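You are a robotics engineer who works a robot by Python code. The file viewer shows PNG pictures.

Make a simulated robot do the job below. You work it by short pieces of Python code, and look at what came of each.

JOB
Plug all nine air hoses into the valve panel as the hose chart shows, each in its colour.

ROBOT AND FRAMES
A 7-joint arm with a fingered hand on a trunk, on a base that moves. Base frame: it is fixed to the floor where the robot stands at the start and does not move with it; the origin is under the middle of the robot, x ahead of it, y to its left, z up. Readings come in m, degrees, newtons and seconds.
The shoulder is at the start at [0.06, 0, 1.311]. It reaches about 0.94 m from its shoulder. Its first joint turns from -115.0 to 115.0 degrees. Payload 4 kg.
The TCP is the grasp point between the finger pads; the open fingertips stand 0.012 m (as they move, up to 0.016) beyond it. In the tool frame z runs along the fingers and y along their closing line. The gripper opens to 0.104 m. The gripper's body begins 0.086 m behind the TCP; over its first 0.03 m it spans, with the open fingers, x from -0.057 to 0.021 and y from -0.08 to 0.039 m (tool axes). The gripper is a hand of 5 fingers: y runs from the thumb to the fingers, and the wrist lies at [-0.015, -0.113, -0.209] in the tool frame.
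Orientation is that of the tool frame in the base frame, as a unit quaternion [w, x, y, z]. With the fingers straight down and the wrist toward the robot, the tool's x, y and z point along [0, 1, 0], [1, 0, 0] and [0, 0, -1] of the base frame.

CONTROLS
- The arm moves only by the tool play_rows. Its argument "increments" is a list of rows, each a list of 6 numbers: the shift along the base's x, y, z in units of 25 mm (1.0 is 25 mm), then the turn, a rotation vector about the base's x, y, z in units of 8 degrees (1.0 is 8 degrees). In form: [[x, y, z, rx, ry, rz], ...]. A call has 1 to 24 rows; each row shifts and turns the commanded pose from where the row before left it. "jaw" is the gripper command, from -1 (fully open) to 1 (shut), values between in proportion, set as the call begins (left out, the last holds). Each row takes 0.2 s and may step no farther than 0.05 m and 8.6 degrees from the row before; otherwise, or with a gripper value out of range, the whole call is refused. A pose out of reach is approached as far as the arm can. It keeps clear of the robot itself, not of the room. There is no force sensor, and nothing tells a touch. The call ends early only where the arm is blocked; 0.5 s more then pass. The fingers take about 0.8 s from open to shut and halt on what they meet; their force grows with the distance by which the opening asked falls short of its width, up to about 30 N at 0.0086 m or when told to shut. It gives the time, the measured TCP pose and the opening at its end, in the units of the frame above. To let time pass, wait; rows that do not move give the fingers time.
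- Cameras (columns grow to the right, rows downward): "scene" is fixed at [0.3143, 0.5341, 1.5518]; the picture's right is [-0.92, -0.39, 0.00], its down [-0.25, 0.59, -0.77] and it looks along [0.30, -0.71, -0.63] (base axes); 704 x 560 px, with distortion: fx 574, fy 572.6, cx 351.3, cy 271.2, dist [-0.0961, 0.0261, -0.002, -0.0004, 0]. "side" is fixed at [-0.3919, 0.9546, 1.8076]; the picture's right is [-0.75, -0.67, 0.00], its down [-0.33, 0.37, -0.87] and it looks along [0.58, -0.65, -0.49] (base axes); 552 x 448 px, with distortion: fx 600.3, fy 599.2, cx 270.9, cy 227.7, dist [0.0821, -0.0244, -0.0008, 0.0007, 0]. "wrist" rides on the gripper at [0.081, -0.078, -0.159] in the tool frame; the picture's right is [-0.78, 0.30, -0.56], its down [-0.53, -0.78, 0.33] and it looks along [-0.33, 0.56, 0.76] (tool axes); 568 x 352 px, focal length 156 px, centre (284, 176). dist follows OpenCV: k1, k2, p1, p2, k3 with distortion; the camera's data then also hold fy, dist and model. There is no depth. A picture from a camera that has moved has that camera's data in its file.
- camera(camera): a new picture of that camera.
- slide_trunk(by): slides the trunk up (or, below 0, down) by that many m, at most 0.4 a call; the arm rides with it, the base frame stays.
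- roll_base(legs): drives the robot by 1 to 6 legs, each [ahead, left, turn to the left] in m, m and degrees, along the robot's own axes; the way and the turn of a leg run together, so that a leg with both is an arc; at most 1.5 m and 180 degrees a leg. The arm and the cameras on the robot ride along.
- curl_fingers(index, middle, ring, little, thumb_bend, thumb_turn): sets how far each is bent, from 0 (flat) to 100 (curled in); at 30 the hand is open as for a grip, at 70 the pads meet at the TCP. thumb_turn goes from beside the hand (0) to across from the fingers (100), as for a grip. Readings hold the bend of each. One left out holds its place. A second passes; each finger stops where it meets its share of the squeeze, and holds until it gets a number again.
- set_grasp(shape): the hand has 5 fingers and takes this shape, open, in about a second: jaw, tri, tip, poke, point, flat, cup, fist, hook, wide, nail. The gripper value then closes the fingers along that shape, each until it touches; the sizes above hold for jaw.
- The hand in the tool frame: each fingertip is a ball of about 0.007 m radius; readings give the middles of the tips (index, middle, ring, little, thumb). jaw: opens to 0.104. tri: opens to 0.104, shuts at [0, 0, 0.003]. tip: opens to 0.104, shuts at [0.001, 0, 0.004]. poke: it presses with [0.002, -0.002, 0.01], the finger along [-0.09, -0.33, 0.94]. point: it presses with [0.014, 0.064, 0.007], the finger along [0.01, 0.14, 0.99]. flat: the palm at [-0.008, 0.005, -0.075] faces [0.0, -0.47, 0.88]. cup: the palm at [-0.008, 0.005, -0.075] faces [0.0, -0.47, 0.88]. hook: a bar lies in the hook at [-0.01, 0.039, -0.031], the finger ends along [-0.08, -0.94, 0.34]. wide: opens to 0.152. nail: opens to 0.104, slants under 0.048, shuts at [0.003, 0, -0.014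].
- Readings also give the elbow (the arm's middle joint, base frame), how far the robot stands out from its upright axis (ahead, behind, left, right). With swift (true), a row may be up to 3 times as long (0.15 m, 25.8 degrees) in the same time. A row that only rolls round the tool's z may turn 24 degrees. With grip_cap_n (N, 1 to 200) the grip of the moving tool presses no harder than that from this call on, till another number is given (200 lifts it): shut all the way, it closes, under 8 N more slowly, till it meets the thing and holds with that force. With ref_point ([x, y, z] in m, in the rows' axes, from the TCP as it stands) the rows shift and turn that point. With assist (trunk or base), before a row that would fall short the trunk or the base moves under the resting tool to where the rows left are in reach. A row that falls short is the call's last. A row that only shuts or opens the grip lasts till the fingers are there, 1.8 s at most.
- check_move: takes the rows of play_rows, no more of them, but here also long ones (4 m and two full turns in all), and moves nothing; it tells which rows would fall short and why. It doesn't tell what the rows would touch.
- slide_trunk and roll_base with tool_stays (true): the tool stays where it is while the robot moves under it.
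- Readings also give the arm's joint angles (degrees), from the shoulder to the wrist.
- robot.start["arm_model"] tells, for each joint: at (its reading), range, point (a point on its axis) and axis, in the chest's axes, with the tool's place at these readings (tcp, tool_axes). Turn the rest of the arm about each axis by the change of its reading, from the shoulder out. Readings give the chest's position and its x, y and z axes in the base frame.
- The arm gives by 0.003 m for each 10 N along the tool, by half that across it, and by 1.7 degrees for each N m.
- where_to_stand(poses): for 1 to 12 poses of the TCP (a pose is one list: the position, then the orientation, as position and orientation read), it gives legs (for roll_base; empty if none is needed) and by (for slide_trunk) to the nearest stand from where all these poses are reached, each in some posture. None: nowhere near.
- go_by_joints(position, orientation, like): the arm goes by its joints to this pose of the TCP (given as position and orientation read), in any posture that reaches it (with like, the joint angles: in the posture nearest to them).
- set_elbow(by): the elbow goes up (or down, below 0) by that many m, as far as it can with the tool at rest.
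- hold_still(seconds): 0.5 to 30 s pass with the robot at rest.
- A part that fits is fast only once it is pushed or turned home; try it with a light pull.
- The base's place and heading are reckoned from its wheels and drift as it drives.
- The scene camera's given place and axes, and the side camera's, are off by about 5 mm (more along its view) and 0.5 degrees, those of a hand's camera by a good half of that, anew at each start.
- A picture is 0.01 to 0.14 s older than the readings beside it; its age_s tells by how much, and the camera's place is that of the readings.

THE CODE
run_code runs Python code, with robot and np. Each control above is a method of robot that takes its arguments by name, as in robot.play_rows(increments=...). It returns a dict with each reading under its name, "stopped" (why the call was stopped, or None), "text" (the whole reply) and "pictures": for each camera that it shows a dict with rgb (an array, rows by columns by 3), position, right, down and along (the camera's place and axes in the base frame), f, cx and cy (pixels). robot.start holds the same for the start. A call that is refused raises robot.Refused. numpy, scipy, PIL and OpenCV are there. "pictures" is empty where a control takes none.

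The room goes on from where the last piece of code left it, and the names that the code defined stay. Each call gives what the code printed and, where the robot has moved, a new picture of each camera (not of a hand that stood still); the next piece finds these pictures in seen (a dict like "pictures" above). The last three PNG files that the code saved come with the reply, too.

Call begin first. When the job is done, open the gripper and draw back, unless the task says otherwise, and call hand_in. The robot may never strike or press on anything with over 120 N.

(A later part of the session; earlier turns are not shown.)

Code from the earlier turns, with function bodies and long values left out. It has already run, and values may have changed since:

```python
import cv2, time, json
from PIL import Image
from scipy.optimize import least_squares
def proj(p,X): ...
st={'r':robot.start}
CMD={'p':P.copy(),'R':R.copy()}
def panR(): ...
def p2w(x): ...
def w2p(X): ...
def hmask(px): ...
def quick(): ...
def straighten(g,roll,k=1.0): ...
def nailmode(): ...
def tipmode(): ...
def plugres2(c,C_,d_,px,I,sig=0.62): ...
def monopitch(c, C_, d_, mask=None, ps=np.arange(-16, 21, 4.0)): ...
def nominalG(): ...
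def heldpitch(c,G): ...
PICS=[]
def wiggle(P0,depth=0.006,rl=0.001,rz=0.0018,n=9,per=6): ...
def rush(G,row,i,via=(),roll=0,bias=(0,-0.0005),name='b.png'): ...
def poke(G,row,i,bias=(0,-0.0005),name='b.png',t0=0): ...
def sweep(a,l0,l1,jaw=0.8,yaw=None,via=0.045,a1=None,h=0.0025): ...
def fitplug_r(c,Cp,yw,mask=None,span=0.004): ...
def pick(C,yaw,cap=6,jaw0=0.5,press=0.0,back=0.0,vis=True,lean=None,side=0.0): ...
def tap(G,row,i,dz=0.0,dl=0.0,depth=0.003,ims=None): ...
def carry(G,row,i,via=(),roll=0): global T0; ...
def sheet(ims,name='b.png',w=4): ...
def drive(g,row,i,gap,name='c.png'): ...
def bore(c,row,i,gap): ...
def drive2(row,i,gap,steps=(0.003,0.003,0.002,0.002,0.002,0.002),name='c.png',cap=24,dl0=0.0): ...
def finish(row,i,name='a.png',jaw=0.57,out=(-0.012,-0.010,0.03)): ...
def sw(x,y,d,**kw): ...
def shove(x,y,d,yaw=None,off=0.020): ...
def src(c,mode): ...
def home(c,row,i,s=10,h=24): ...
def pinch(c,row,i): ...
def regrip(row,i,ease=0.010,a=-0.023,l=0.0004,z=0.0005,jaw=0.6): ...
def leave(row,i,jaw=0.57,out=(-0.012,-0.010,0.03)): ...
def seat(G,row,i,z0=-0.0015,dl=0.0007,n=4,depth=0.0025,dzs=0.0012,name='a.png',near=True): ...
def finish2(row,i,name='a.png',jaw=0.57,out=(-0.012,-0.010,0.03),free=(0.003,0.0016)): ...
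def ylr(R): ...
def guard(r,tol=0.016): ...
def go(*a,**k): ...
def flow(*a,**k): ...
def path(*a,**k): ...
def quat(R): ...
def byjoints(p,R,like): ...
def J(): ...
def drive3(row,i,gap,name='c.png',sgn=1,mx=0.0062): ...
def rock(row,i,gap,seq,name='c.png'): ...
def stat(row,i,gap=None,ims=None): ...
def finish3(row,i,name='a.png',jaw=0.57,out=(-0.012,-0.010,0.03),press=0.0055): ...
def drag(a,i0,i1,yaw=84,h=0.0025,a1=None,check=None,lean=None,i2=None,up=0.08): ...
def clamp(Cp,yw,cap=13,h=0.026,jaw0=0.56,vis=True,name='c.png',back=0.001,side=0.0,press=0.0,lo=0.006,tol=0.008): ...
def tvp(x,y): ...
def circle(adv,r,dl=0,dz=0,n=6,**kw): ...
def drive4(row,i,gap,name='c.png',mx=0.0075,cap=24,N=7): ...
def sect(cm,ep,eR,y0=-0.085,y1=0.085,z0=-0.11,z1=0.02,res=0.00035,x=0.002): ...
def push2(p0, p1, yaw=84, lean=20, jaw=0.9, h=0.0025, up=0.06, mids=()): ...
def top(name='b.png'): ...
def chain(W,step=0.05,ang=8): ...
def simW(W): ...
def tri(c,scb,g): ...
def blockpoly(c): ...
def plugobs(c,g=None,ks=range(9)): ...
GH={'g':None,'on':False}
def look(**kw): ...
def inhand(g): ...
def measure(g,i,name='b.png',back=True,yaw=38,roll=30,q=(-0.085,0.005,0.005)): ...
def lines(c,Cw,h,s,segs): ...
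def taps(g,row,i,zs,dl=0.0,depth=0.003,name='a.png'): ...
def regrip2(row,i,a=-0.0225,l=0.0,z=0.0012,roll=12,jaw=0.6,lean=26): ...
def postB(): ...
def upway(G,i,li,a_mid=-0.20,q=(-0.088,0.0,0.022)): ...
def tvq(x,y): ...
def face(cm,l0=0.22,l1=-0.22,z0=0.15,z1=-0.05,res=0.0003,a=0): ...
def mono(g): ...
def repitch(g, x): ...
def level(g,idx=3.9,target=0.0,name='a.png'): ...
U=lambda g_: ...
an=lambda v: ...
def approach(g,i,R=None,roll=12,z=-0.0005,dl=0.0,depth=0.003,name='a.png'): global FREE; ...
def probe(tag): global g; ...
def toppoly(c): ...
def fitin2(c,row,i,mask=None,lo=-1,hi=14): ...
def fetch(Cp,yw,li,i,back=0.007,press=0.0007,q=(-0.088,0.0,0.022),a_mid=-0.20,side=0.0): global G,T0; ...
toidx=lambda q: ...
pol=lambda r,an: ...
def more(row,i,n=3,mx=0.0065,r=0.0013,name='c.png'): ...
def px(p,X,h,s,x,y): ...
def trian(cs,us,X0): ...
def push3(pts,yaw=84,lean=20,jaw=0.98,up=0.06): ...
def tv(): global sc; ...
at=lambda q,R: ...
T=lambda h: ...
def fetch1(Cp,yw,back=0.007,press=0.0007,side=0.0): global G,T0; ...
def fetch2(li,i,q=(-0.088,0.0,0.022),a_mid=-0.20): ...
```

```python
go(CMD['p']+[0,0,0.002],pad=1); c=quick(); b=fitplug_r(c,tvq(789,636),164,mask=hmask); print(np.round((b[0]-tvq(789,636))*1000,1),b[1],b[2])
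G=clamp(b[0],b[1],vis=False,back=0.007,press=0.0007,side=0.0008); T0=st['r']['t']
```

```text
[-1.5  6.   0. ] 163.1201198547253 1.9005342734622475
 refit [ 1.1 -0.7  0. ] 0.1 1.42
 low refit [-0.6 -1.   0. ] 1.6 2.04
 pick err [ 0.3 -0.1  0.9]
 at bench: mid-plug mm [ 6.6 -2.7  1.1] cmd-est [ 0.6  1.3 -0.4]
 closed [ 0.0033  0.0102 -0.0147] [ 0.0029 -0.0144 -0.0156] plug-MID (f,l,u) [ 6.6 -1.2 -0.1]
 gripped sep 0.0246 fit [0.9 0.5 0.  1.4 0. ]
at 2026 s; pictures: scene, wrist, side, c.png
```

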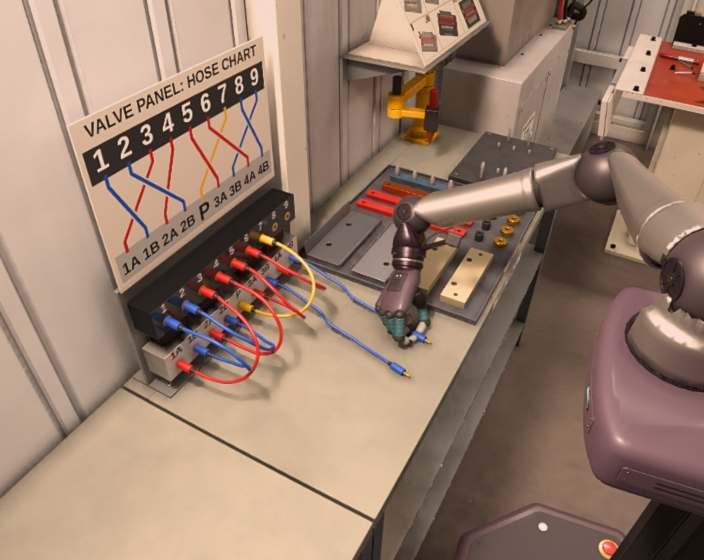

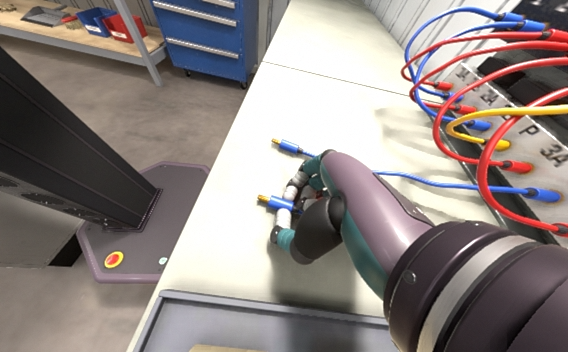

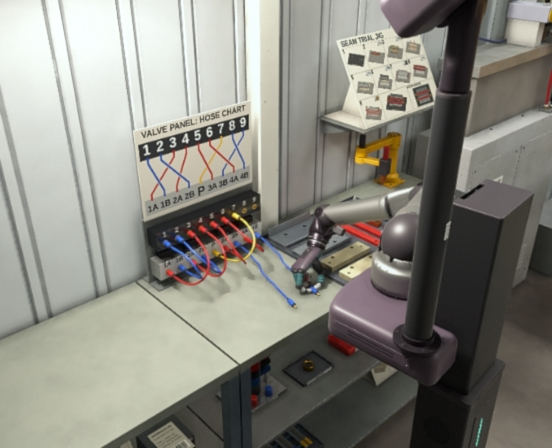

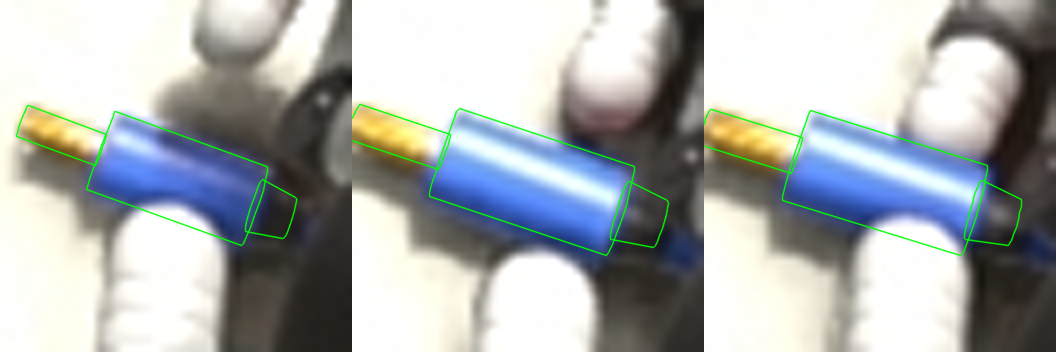

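```python
g=fetch2(8,7); print(w2p(quick()['position']))
```

```text
[ 48.  58.  37.  78. -26.  35.  55.]
 2view [0.5 0.2 0.6 4.3 9.7] in hand [-0.4  9.4] [7.4 0.7 0.5] t 7.3 sep 0.0251
 2view [0.1 0.1 0.2 0.1 0.4] in hand [-0.3  9.8] [7.3 0.8 0.7] t 9.2 sep 0.0251
[-0.0743 -0.1388  0.3004]
at 2035 s; pictures: scene, wrist, side, b.png
```

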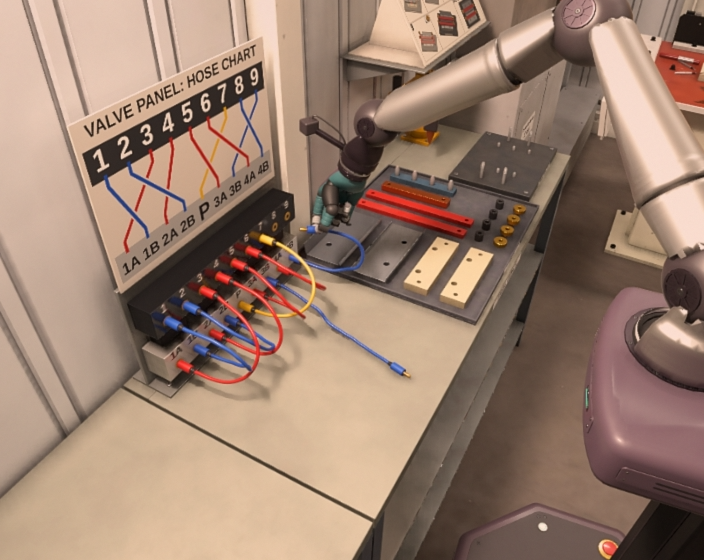

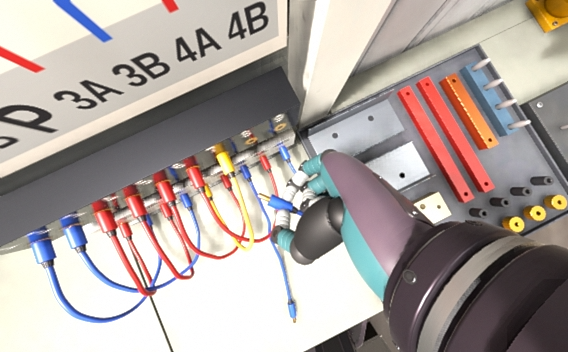

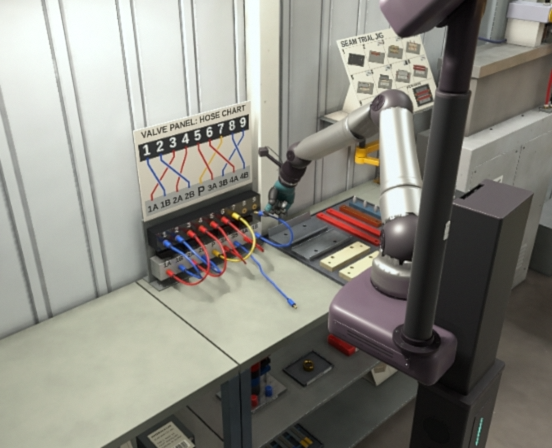

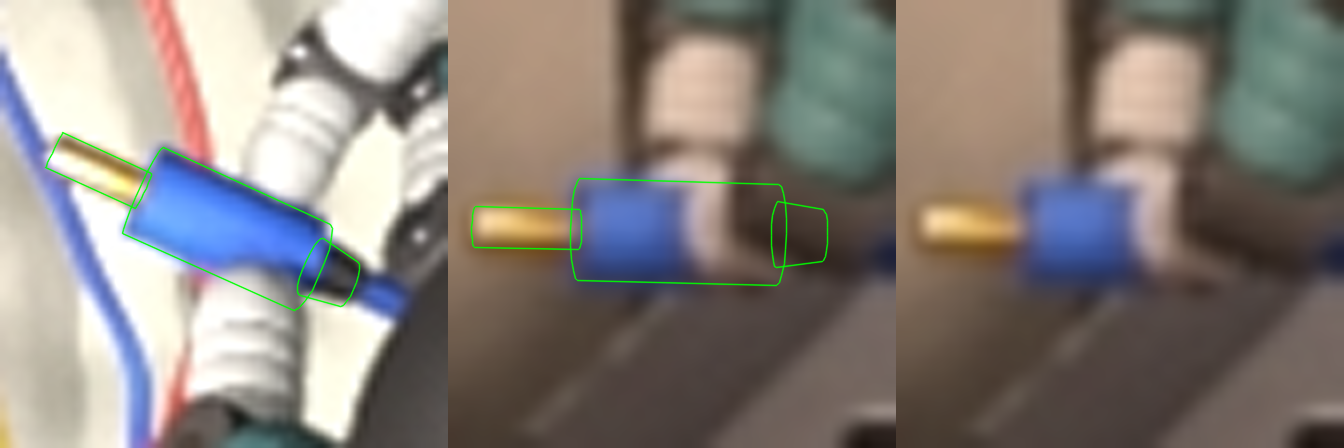

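```python
R=straighten(g,12,0.7); print(ylr(R)); g,gap=approach(g,7,R=R,z=-0.0003)
```

```text
[-6. 19. 12.]
 mono [ 0.7 -0.2  0.  -0.8  0. ] [-1.1  9.8] [8.  0.6 0.7]
before tip(a,l,z)mm [-7.9 -0.6 -0.5] yaw,pitch [-1.6  2.5] cmd-est [0.4 0.  1.1] gw 0.0083 n 6
near   tip(a,l,z)mm [-2.5 -0.1  0.4] yaw,pitch [-1.8  2.3] cmd-est [-0.2 -0.1  0.3] gw 0.0083 n 6
 tap [ 3.  -0.6 -0.3] GAP [10.6 -0.6 -2.8] lead [-0.   0.5  0.3] sep 0.024 t 14.7
at 2041 s; pictures: scene, wrist, side, a.png
```

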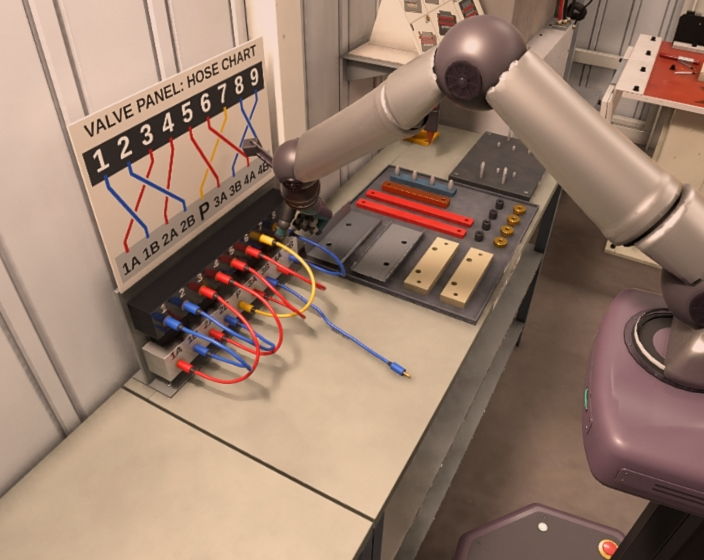

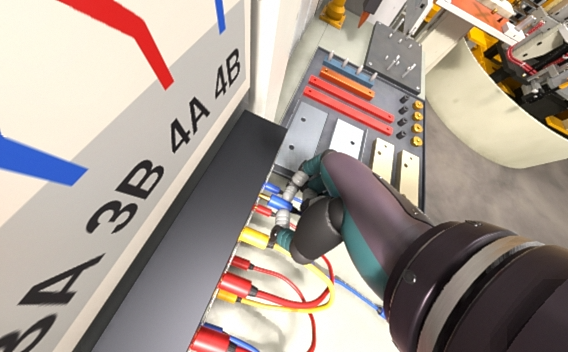

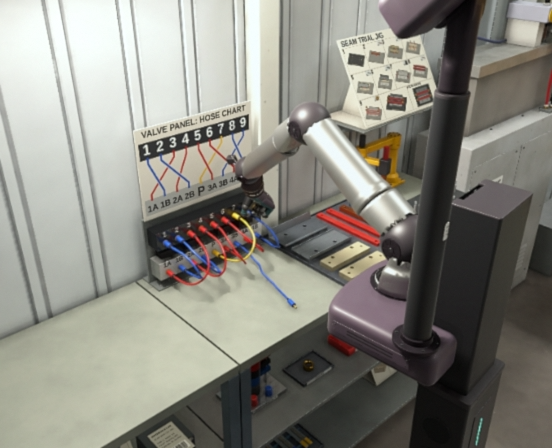

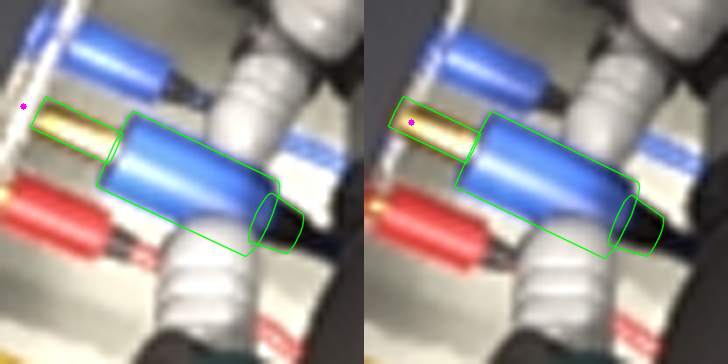

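```python
gap=drive4(1,7,gap,mx=0.007,N=5); print(gap,w2p(PICS[-1]['position']))
```

```text
gap,lat,yaw [ 8.7 -0.5 -2.7] mid lat 0.5 pinch [-28.8  -0.1  -0.6] lead [0.7 0.3 0.4] sep 0.0235
  gap,lat,yaw [ 5.4 -0.9 -3.6] mid lat 0.2 pinch [-25.   -0.4  -0.9] lead [0.4 1.  0.7] sep 0.0221
  gap,lat,yaw [ 3.9 -0.9 -4. ] mid lat 0.3 pinch [-23.5  -0.4  -1.6] lead [2.4 1.5 1.4] sep 0.0227
  gap,lat,yaw [-1.5 -0.6 -1.7] mid lat -0.3 pinch [-21.5  -0.6  -1.4] lead [3.9 2.3 1.1] sep 0.0227
-1.4777826906884484 [ 0.0075 -0.0887  0.2704]
at 2047 s; pictures: scene, wrist, side, c.png
```

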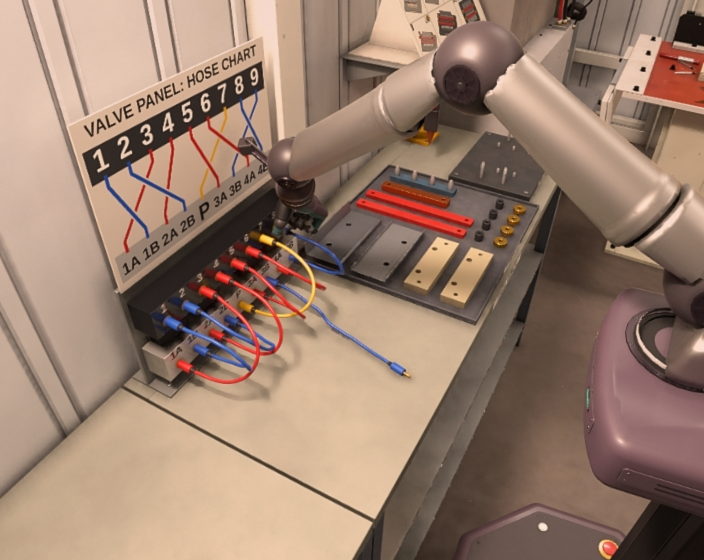

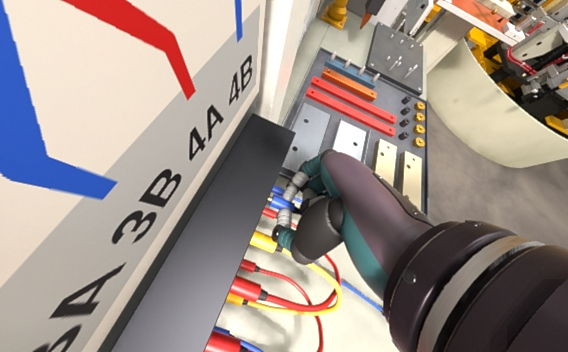

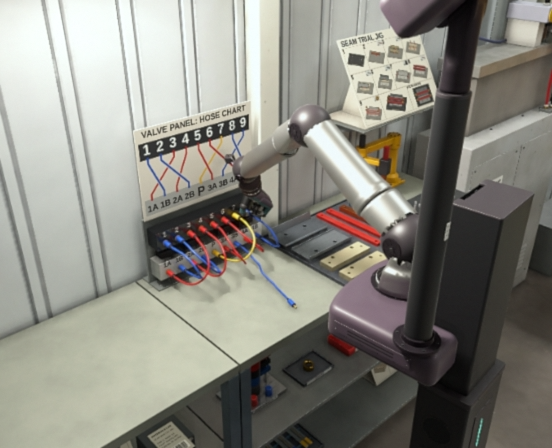

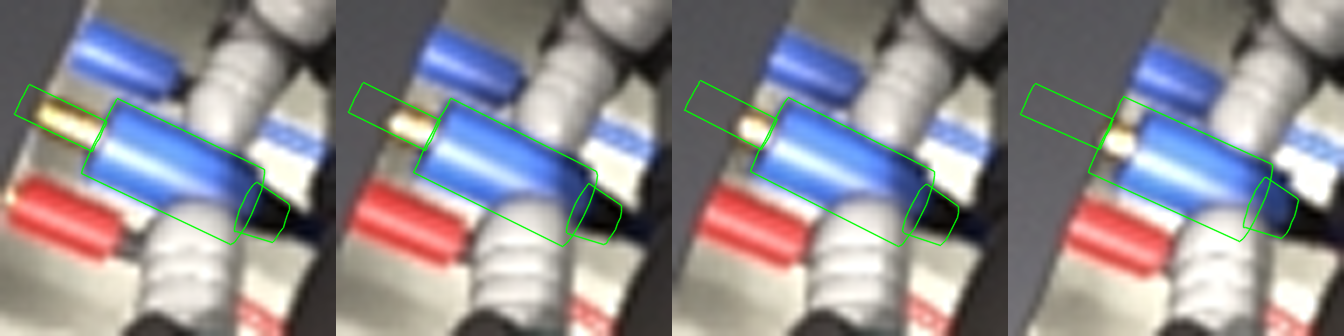

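```python
gap,FREE=regrip2(1,7,a=-0.0215,l=0.0,jaw=0.63); print(FREE)
gap=drive4(1,7,max(gap,3.5),mx=0.007); print(gap,w2p(PICS[-1]['position']))
```

```text
open pinch [-20.3  -1.2   0.6]
  open pinch [-22.7  -0.7   0.2]
  open pinch [-21.7  -0.7   0.8]
  gap,lat,yaw [ 3.4 -1.1 -1.7] mid lat -0.6 pinch [-21.3  -1.3   0.6] lead [0.3 2.9 0.4] sep 0.0222
[0.0007 0.0024 0.0002]
  gap,lat,yaw [ 3.8 -0.3 -2. ] mid lat 0.3 pinch [-20.6  -0.1  -0.3] lead [3.1 2.4 1.3] sep 0.021
  gap,lat,yaw [ 1.6 -0.4 -1.4] mid lat -0.0 pinch [-17.6  -0.2   0.7] lead [3.6 3.  0.3] sep 0.0227
  gap,lat,yaw [-3.  -0.6 -2.9] mid lat -0.1 pinch [-14.1  -0.4   1.6] lead [ 3.6  3.7 -0.5] sep 0.0227
-3.005659417549639 [-0.0047 -0.0888  0.2755]
at 2057 s; pictures: scene, wrist, side, b.png, c.png
```

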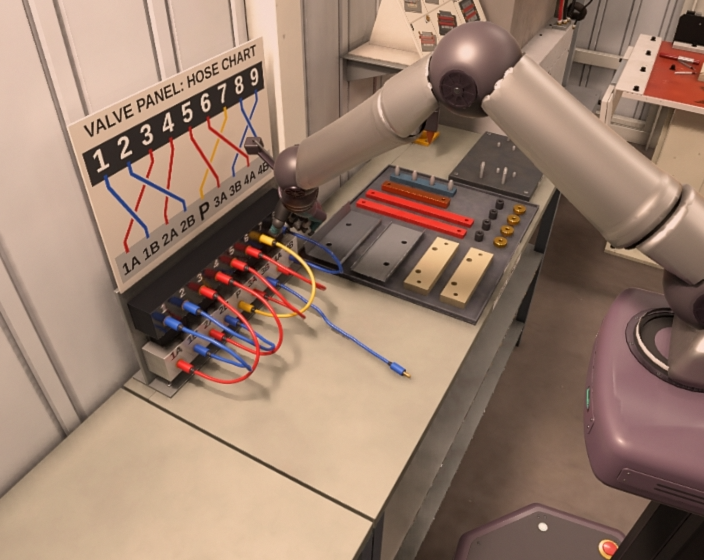

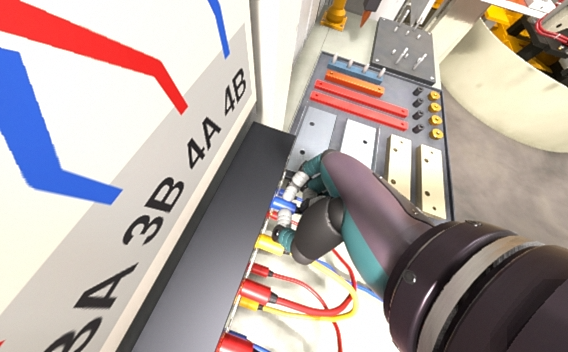

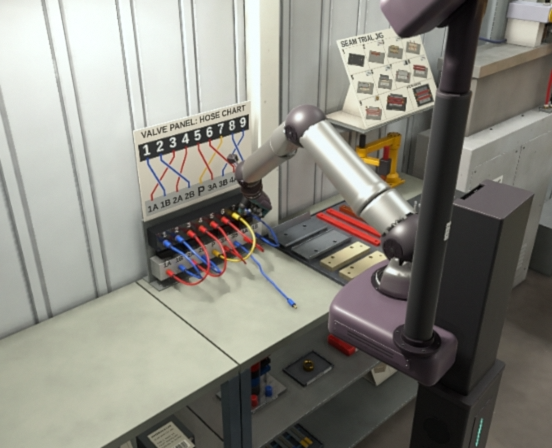

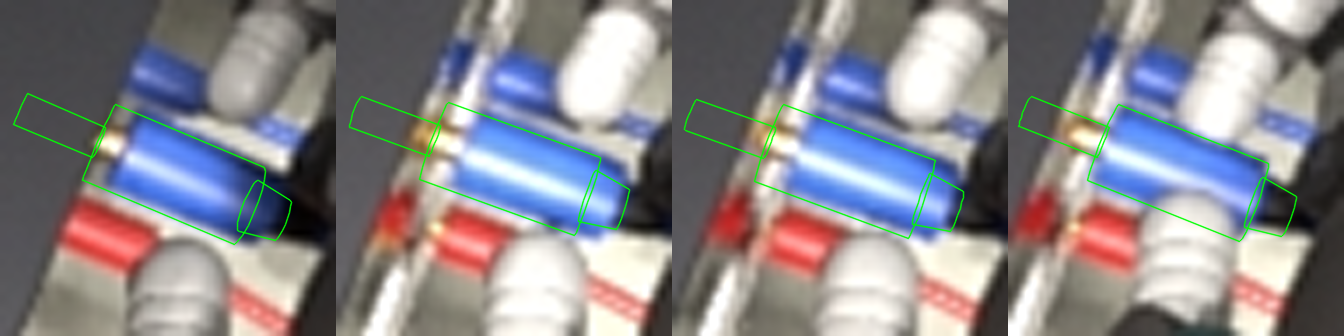

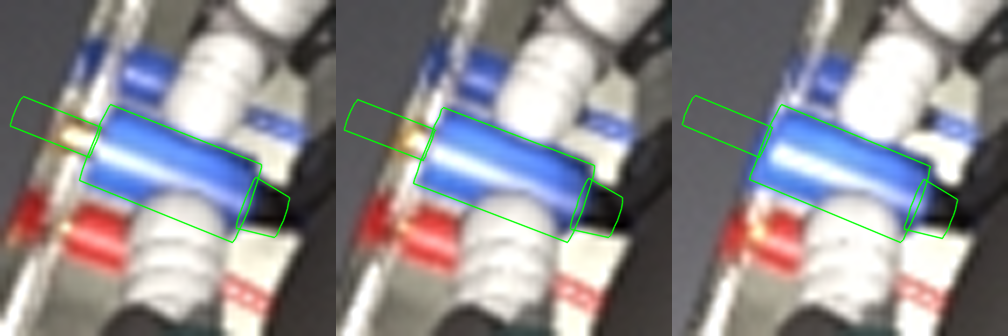

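```python
finish3(1,7,out=(-0.012,-0.005,0.03),jaw=0.62,press=0.006); GH.update(on=False,g=None); go(CMD['p']+panR()@[-0.06,0.0,0.05]); tipmode(); postB(); tv(); print(J())
```

```text
press  gap,lat,yaw [-2.4 -0.2 -1.7] mid lat 0.1 pinch [-14.   -0.2  -0. ] lead [6.8 3.6 1.1] sep 0.0221
 pull   gap,lat,yaw [-1.2 -0.5 -1.8] mid lat -0.1 pinch [-16.8   0.1   0.5] lead [-3.6  2.3  0.6] sep 0.0232
   free: gap [-0.1  0.2 -0.8] 5
joints [96.3, 57.7, 80.8, 113.8, -26.2, 27.8, 1.9]
[ 98.  67.  69. 112. -34.  24. -10.]
at 2077 s; pictures: scene, wrist, side, a.png, b.png
```

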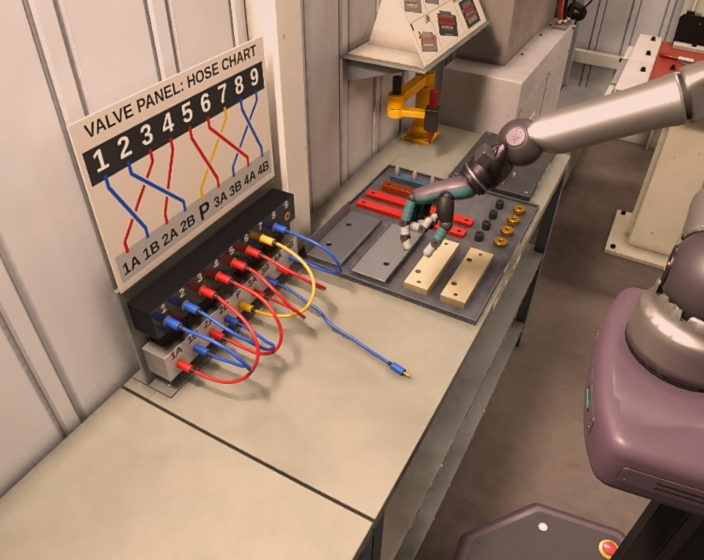

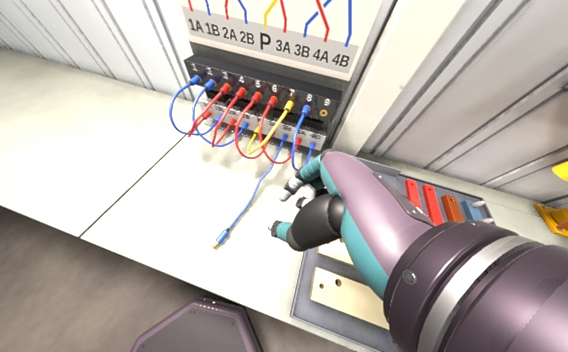

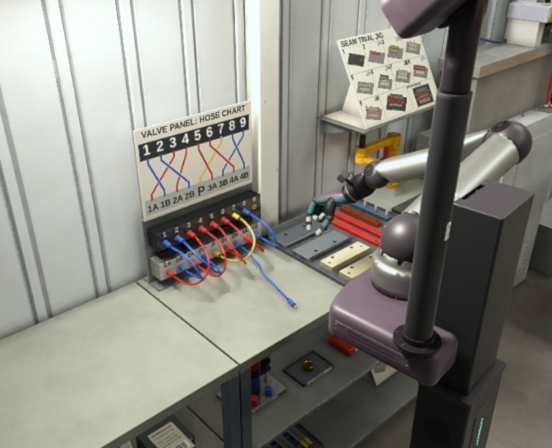

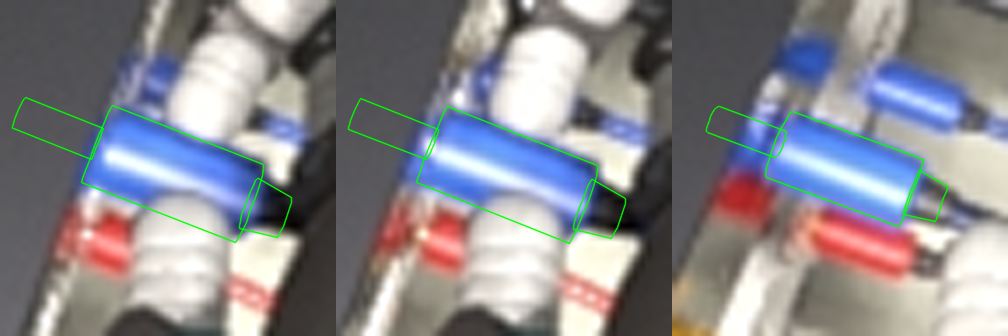

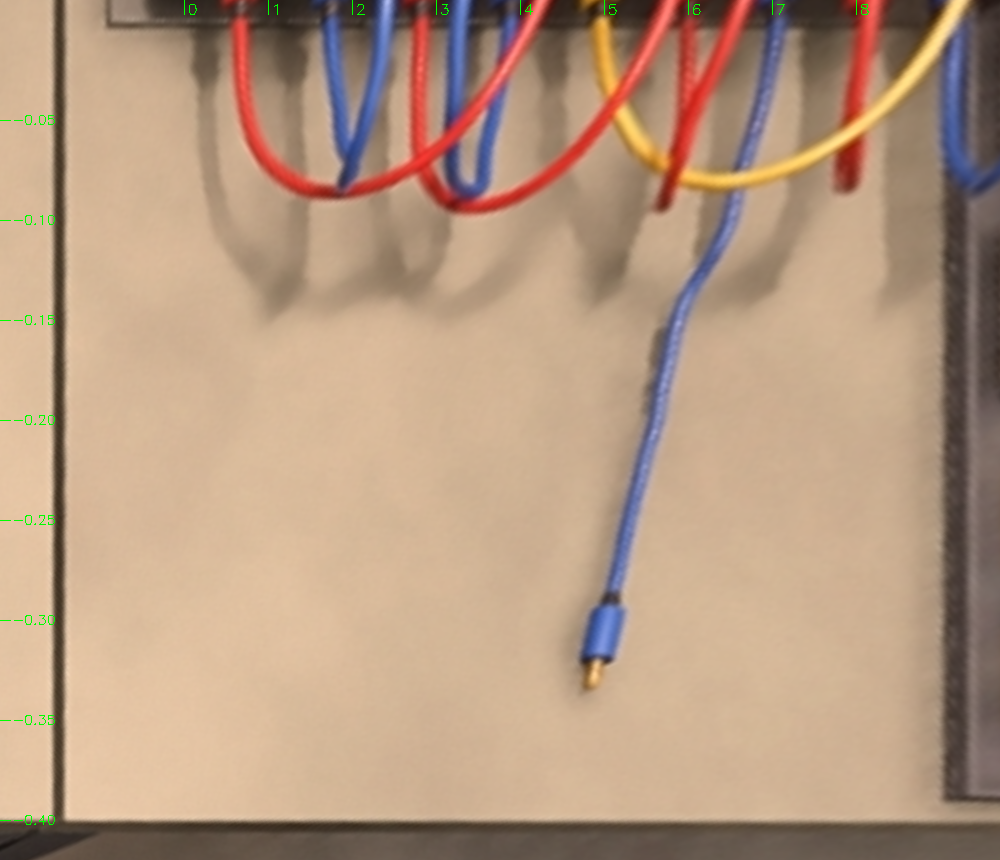

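```python
nailmode(); fetch1(tvq(604,632),161,side=0.0008)
```

```text
[ 68.  94.  68.  86. -45.  68. -61.]
 refit [-1.8  1.5  0. ] 0.9 1.66
 low refit [0.  0.7 0. ] 1.3 2.08
 pick err [-0.6 -0.8  0.2]
 at bench: mid-plug mm [ 6.3 -2.8 -0.4] cmd-est [-1.  -1.1  1.3]
 closed [ 0.0054  0.0091 -0.0139] [ 0.0032 -0.0135 -0.0152] plug-MID (f,l,u) [ 6.8 -0.9  0.9]
 gripped sep 0.0226 fit [1.  1.1 0.  2.3 0. ]
at 2088 s; pictures: scene, wrist, side, c.png
```

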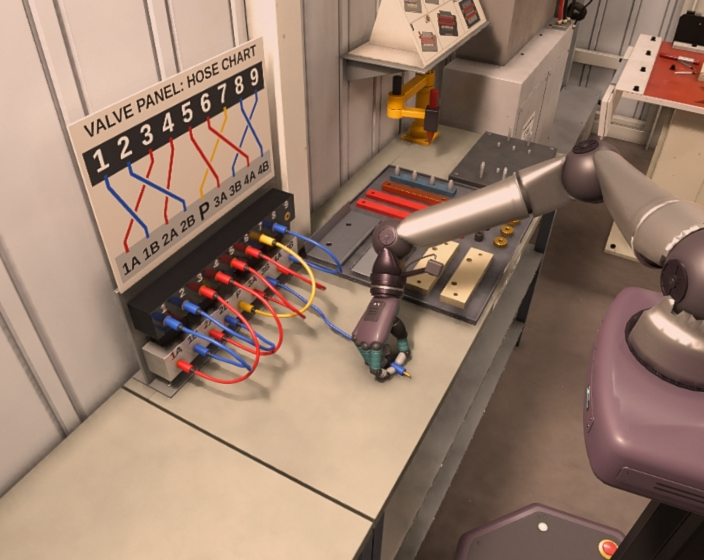

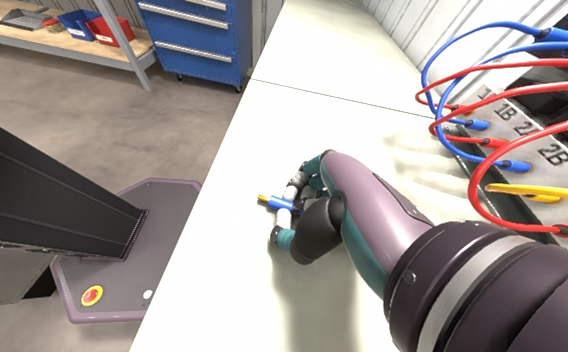

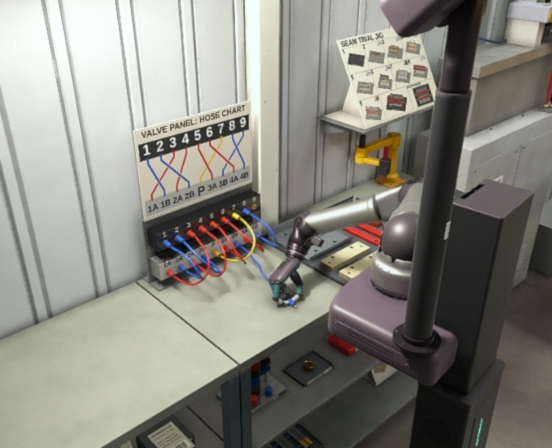

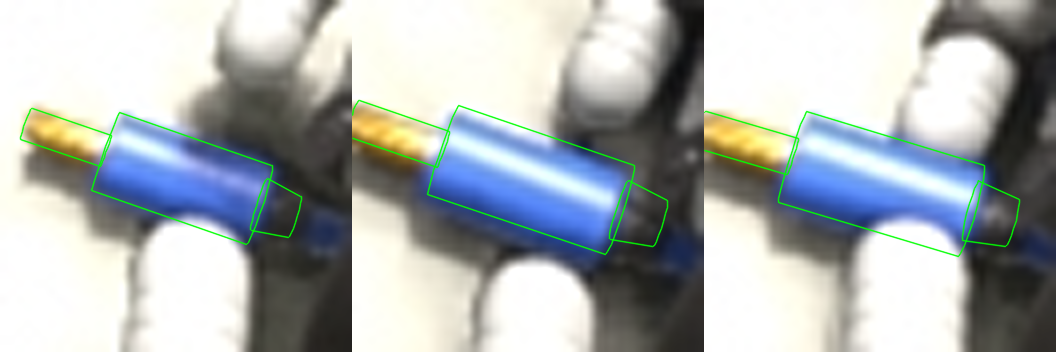

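```python
g=fetch2(6,8); print(w2p(quick()['position']))
```

```text
[ 52.  61.  38.  74. -27.  38.  51.]
 2view [ 0.7 -0.2 -0.1  6.2 13.1] in hand [-1.  12.8] [7.8 0.2 0.8] t 7.0 sep 0.0228
 2view [0.1 0.2 0.5 0.5 0.8] in hand [-0.7 13.7] [7.8 0.5 1.3] t 8.6 sep 0.0228
[-0.0742 -0.1798  0.2981]
at 2097 s; pictures: scene, wrist, side, b.png
```

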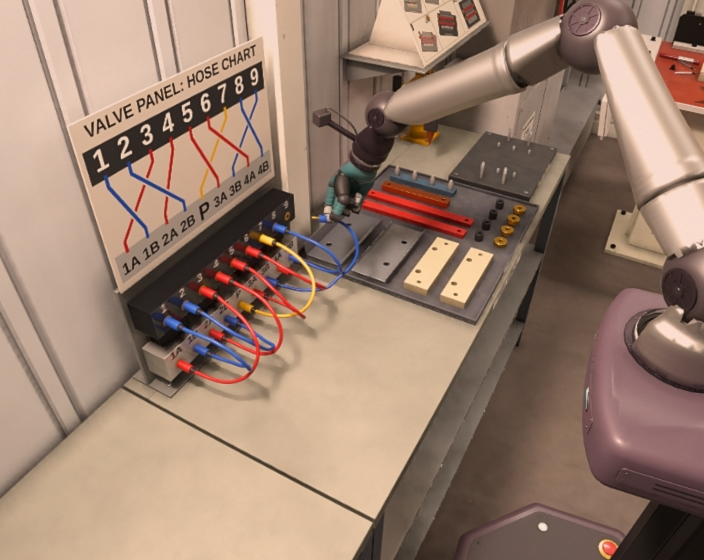

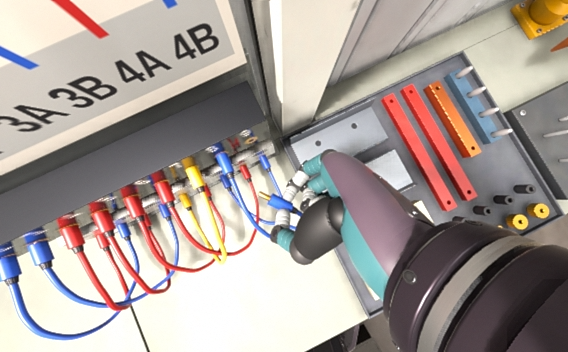

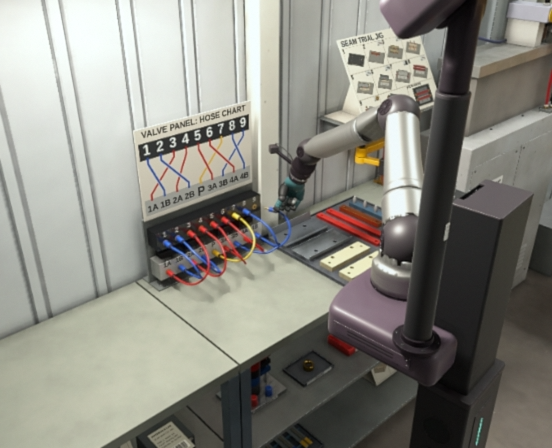

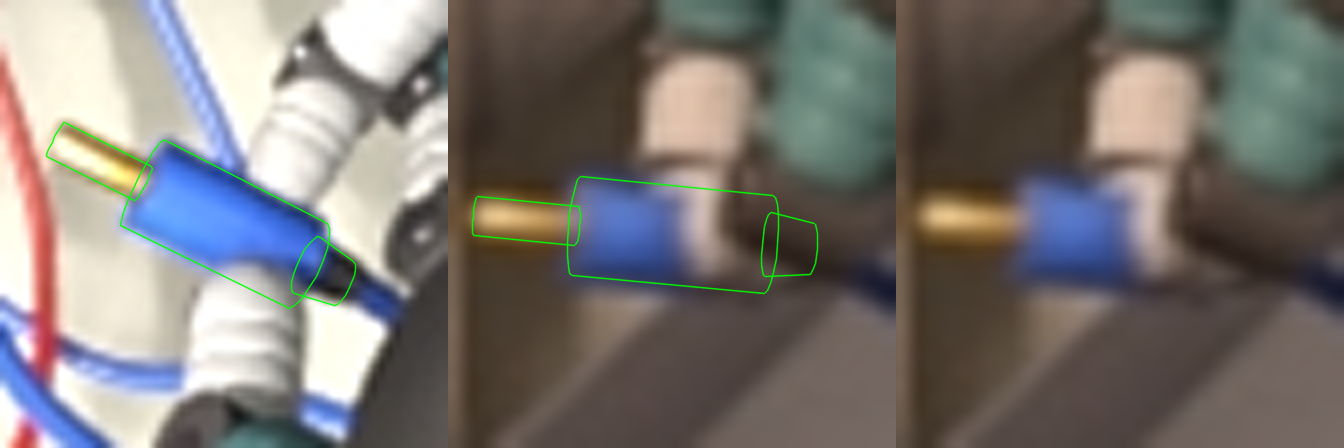

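```python
c=look()
def onz(c,u,z):
    r=least_squares(lambda q:proj(c,p2w([q[0],q[1],z]))[0]-np.array(u),[0,-0.22]); return np.round(r.x,3)
print([onz(c,u,-0.0576) for u in [(286,131),(314,121),(281,139)]])
Image.fromarray(cv2.resize(np.asarray(c['rgb'])[60:200,200:380],None,fx=5,fy=5,interpolation=cv2.INTER_CUBIC)).save('a.png')
R=straighten(g,12,0.62); print(ylr(R))
```

```text
[array([ 0.042, -0.241]), array([ 0.035, -0.311]), array([ 0.03 , -0.223])]
[-6. 18. 12.]
at 2097 s; pictures: a.png
```

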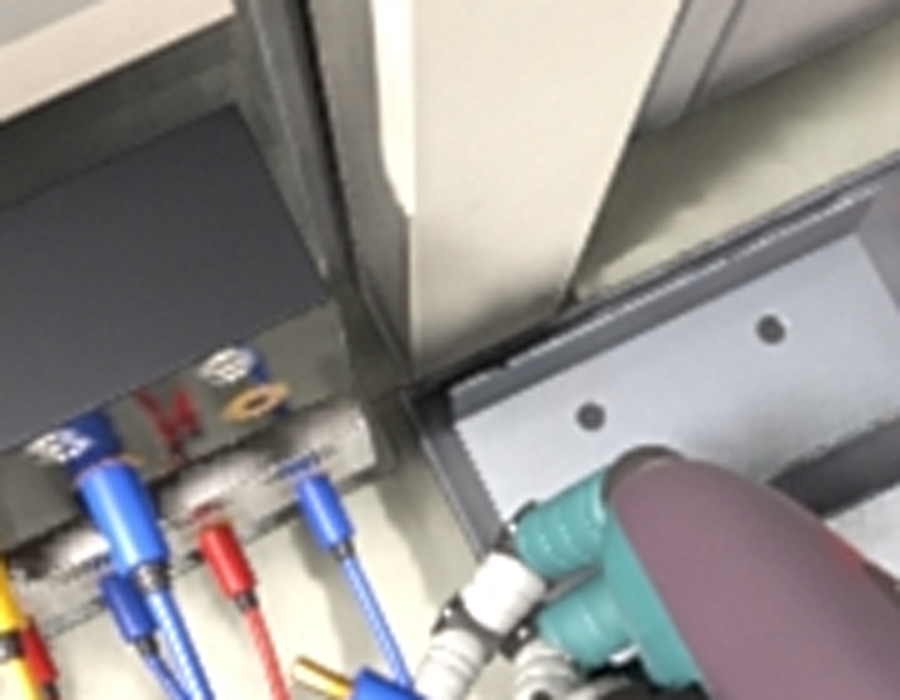

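```python
g,gap=approach(g,8,R=R,z=-0.0003)
```

```text
mono [0.1 0.4 0.  0.5 0. ] [-0.2 13.7] [7.9 0.9 1.3]
before tip(a,l,z)mm [-7.6  0.3  2.1] yaw,pitch [-0.8  4.9] cmd-est [-0.7 -0.4  0.3] gw 0.0081 n 5
near   tip(a,l,z)mm [-2.1  0.2  0.6] yaw,pitch [-0.9  4.9] cmd-est [-1.5 -0.7 -0.4] gw 0.0081 n 5
 tap [ 2.6 -0.7 -0.1] GAP [11.2 -1.4 -4. ] lead [0.4 0.8 0.3] sep 0.0231 t 14.1
at 2102 s; pictures: scene, wrist, side, a.png
```

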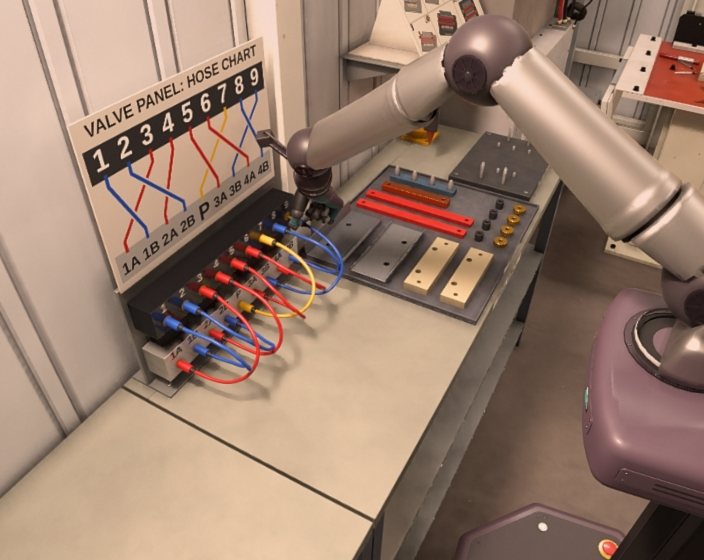

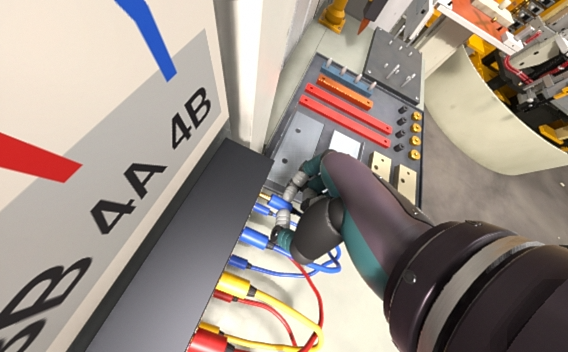

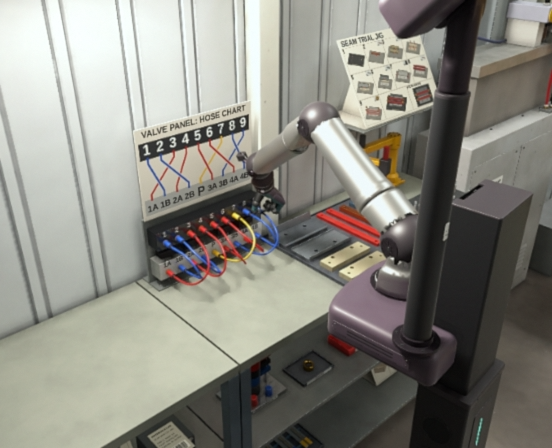

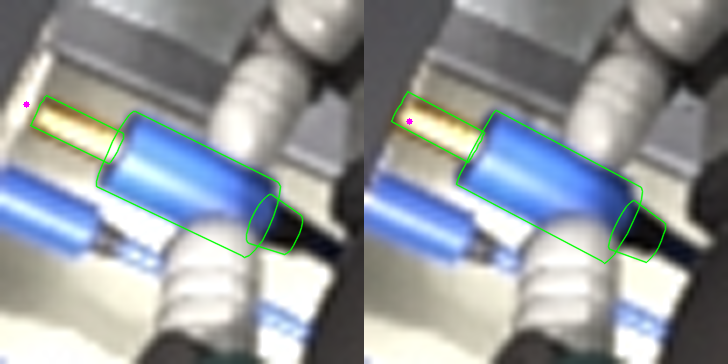

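```python
gap=drive4(1,8,gap,mx=0.006,N=3); print(gap,w2p(PICS[-1]['position']))
```

```text
gap,lat,yaw [ 9.7 -1.4 -3.9] mid lat 0.2 pinch [-29.6  -1.3  -3.3] lead [0.8 0.2 0.7] sep 0.023
  gap,lat,yaw [ 9.5 -0.8 -5.4] mid lat 1.3 pinch [-28.5  -0.1  -2.4] lead [ 3.2 -0.5 -0.1] sep 0.0234
  gap,lat,yaw [ 8.5 -0.6 -4.5] mid lat 1.1 pinch [-27.   -0.4  -2.7] lead [3.  0.  0.1] sep 0.0231
  gap,lat,yaw [ 2.2  0.1 -1.6] mid lat 0.5 pinch [-25.6  -0.6  -2.7] lead [3.  0.4 0.2] sep 0.0217
2.170028323319991 [ 0.0065 -0.1312  0.2685]
at 2109 s; pictures: scene, wrist, side, c.png
```

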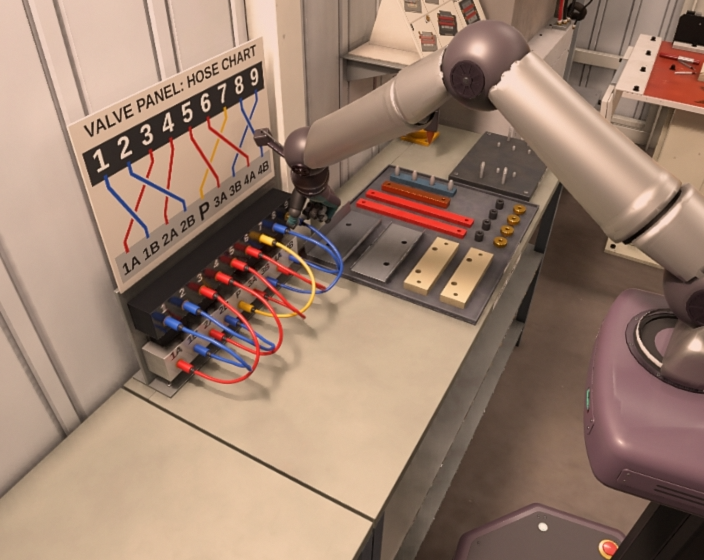

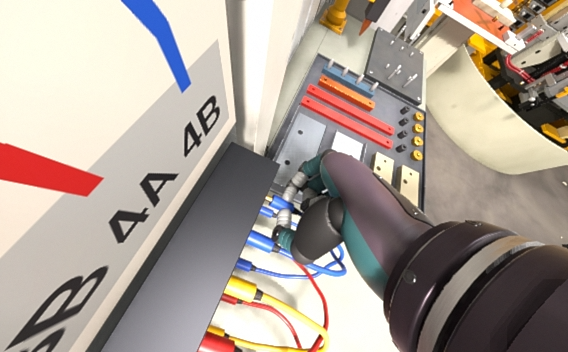

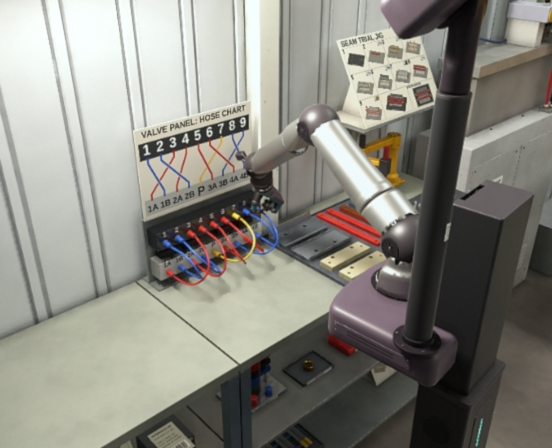

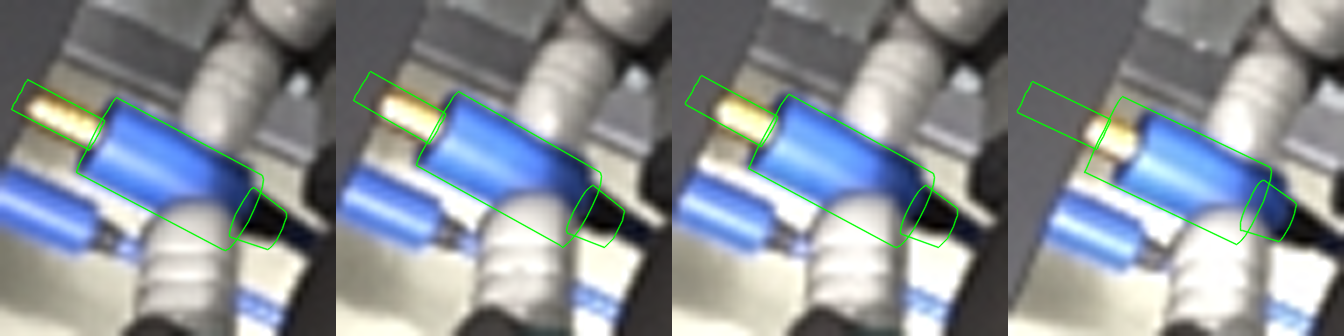

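```python
go(CMD['p']+panR()@[0,0,0.0015],step=0.002,pad=1); more(1,8,2,mx=0.006)
```

```text
pinch [-24.2  -0.3  -0.4] lead [ 4.6  0.9 -0.2] sep 0.0219 cam a 9
  pinch [-23.5  -0.7  -1.6] lead [5.3 1.5 1. ] sep 0.0219 cam a 9
at 2113 s; pictures: scene, wrist, side, c.png
```

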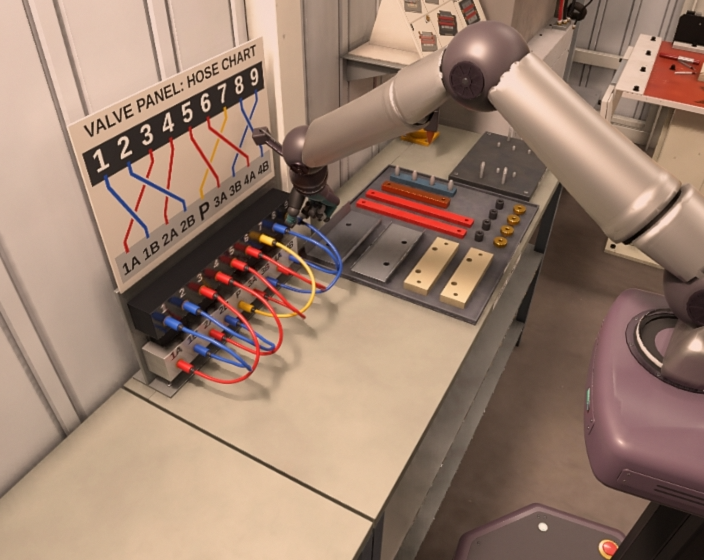

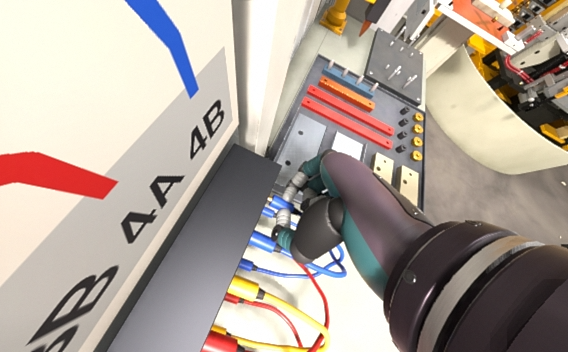

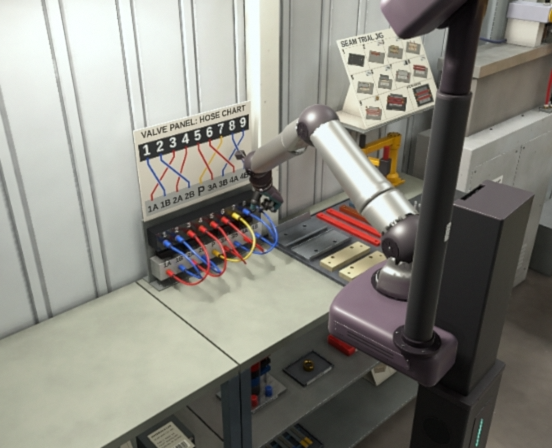

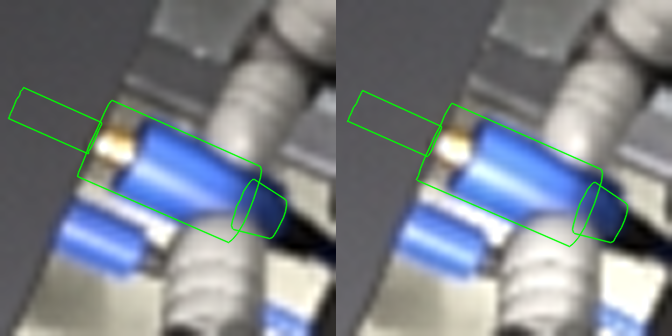

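```python
gap,FREE=regrip2(1,8,a=-0.0235,l=0.0,jaw=0.63); print(FREE)
```

```text
open pinch [-23.   -0.9   0.6]
  open pinch [-24.7  -0.9  -0.6]
  open pinch [-23.4  -1.    0. ]
  gap,lat,yaw [ 5.  -0.8 -3.1] mid lat 0.2 pinch [-22.9  -1.1  -0.1] lead [-0.7  1.6  1. ] sep 0.0233
[-0.0002  0.0015  0.0008]
at 2119 s; pictures: scene, wrist, side, b.png
```

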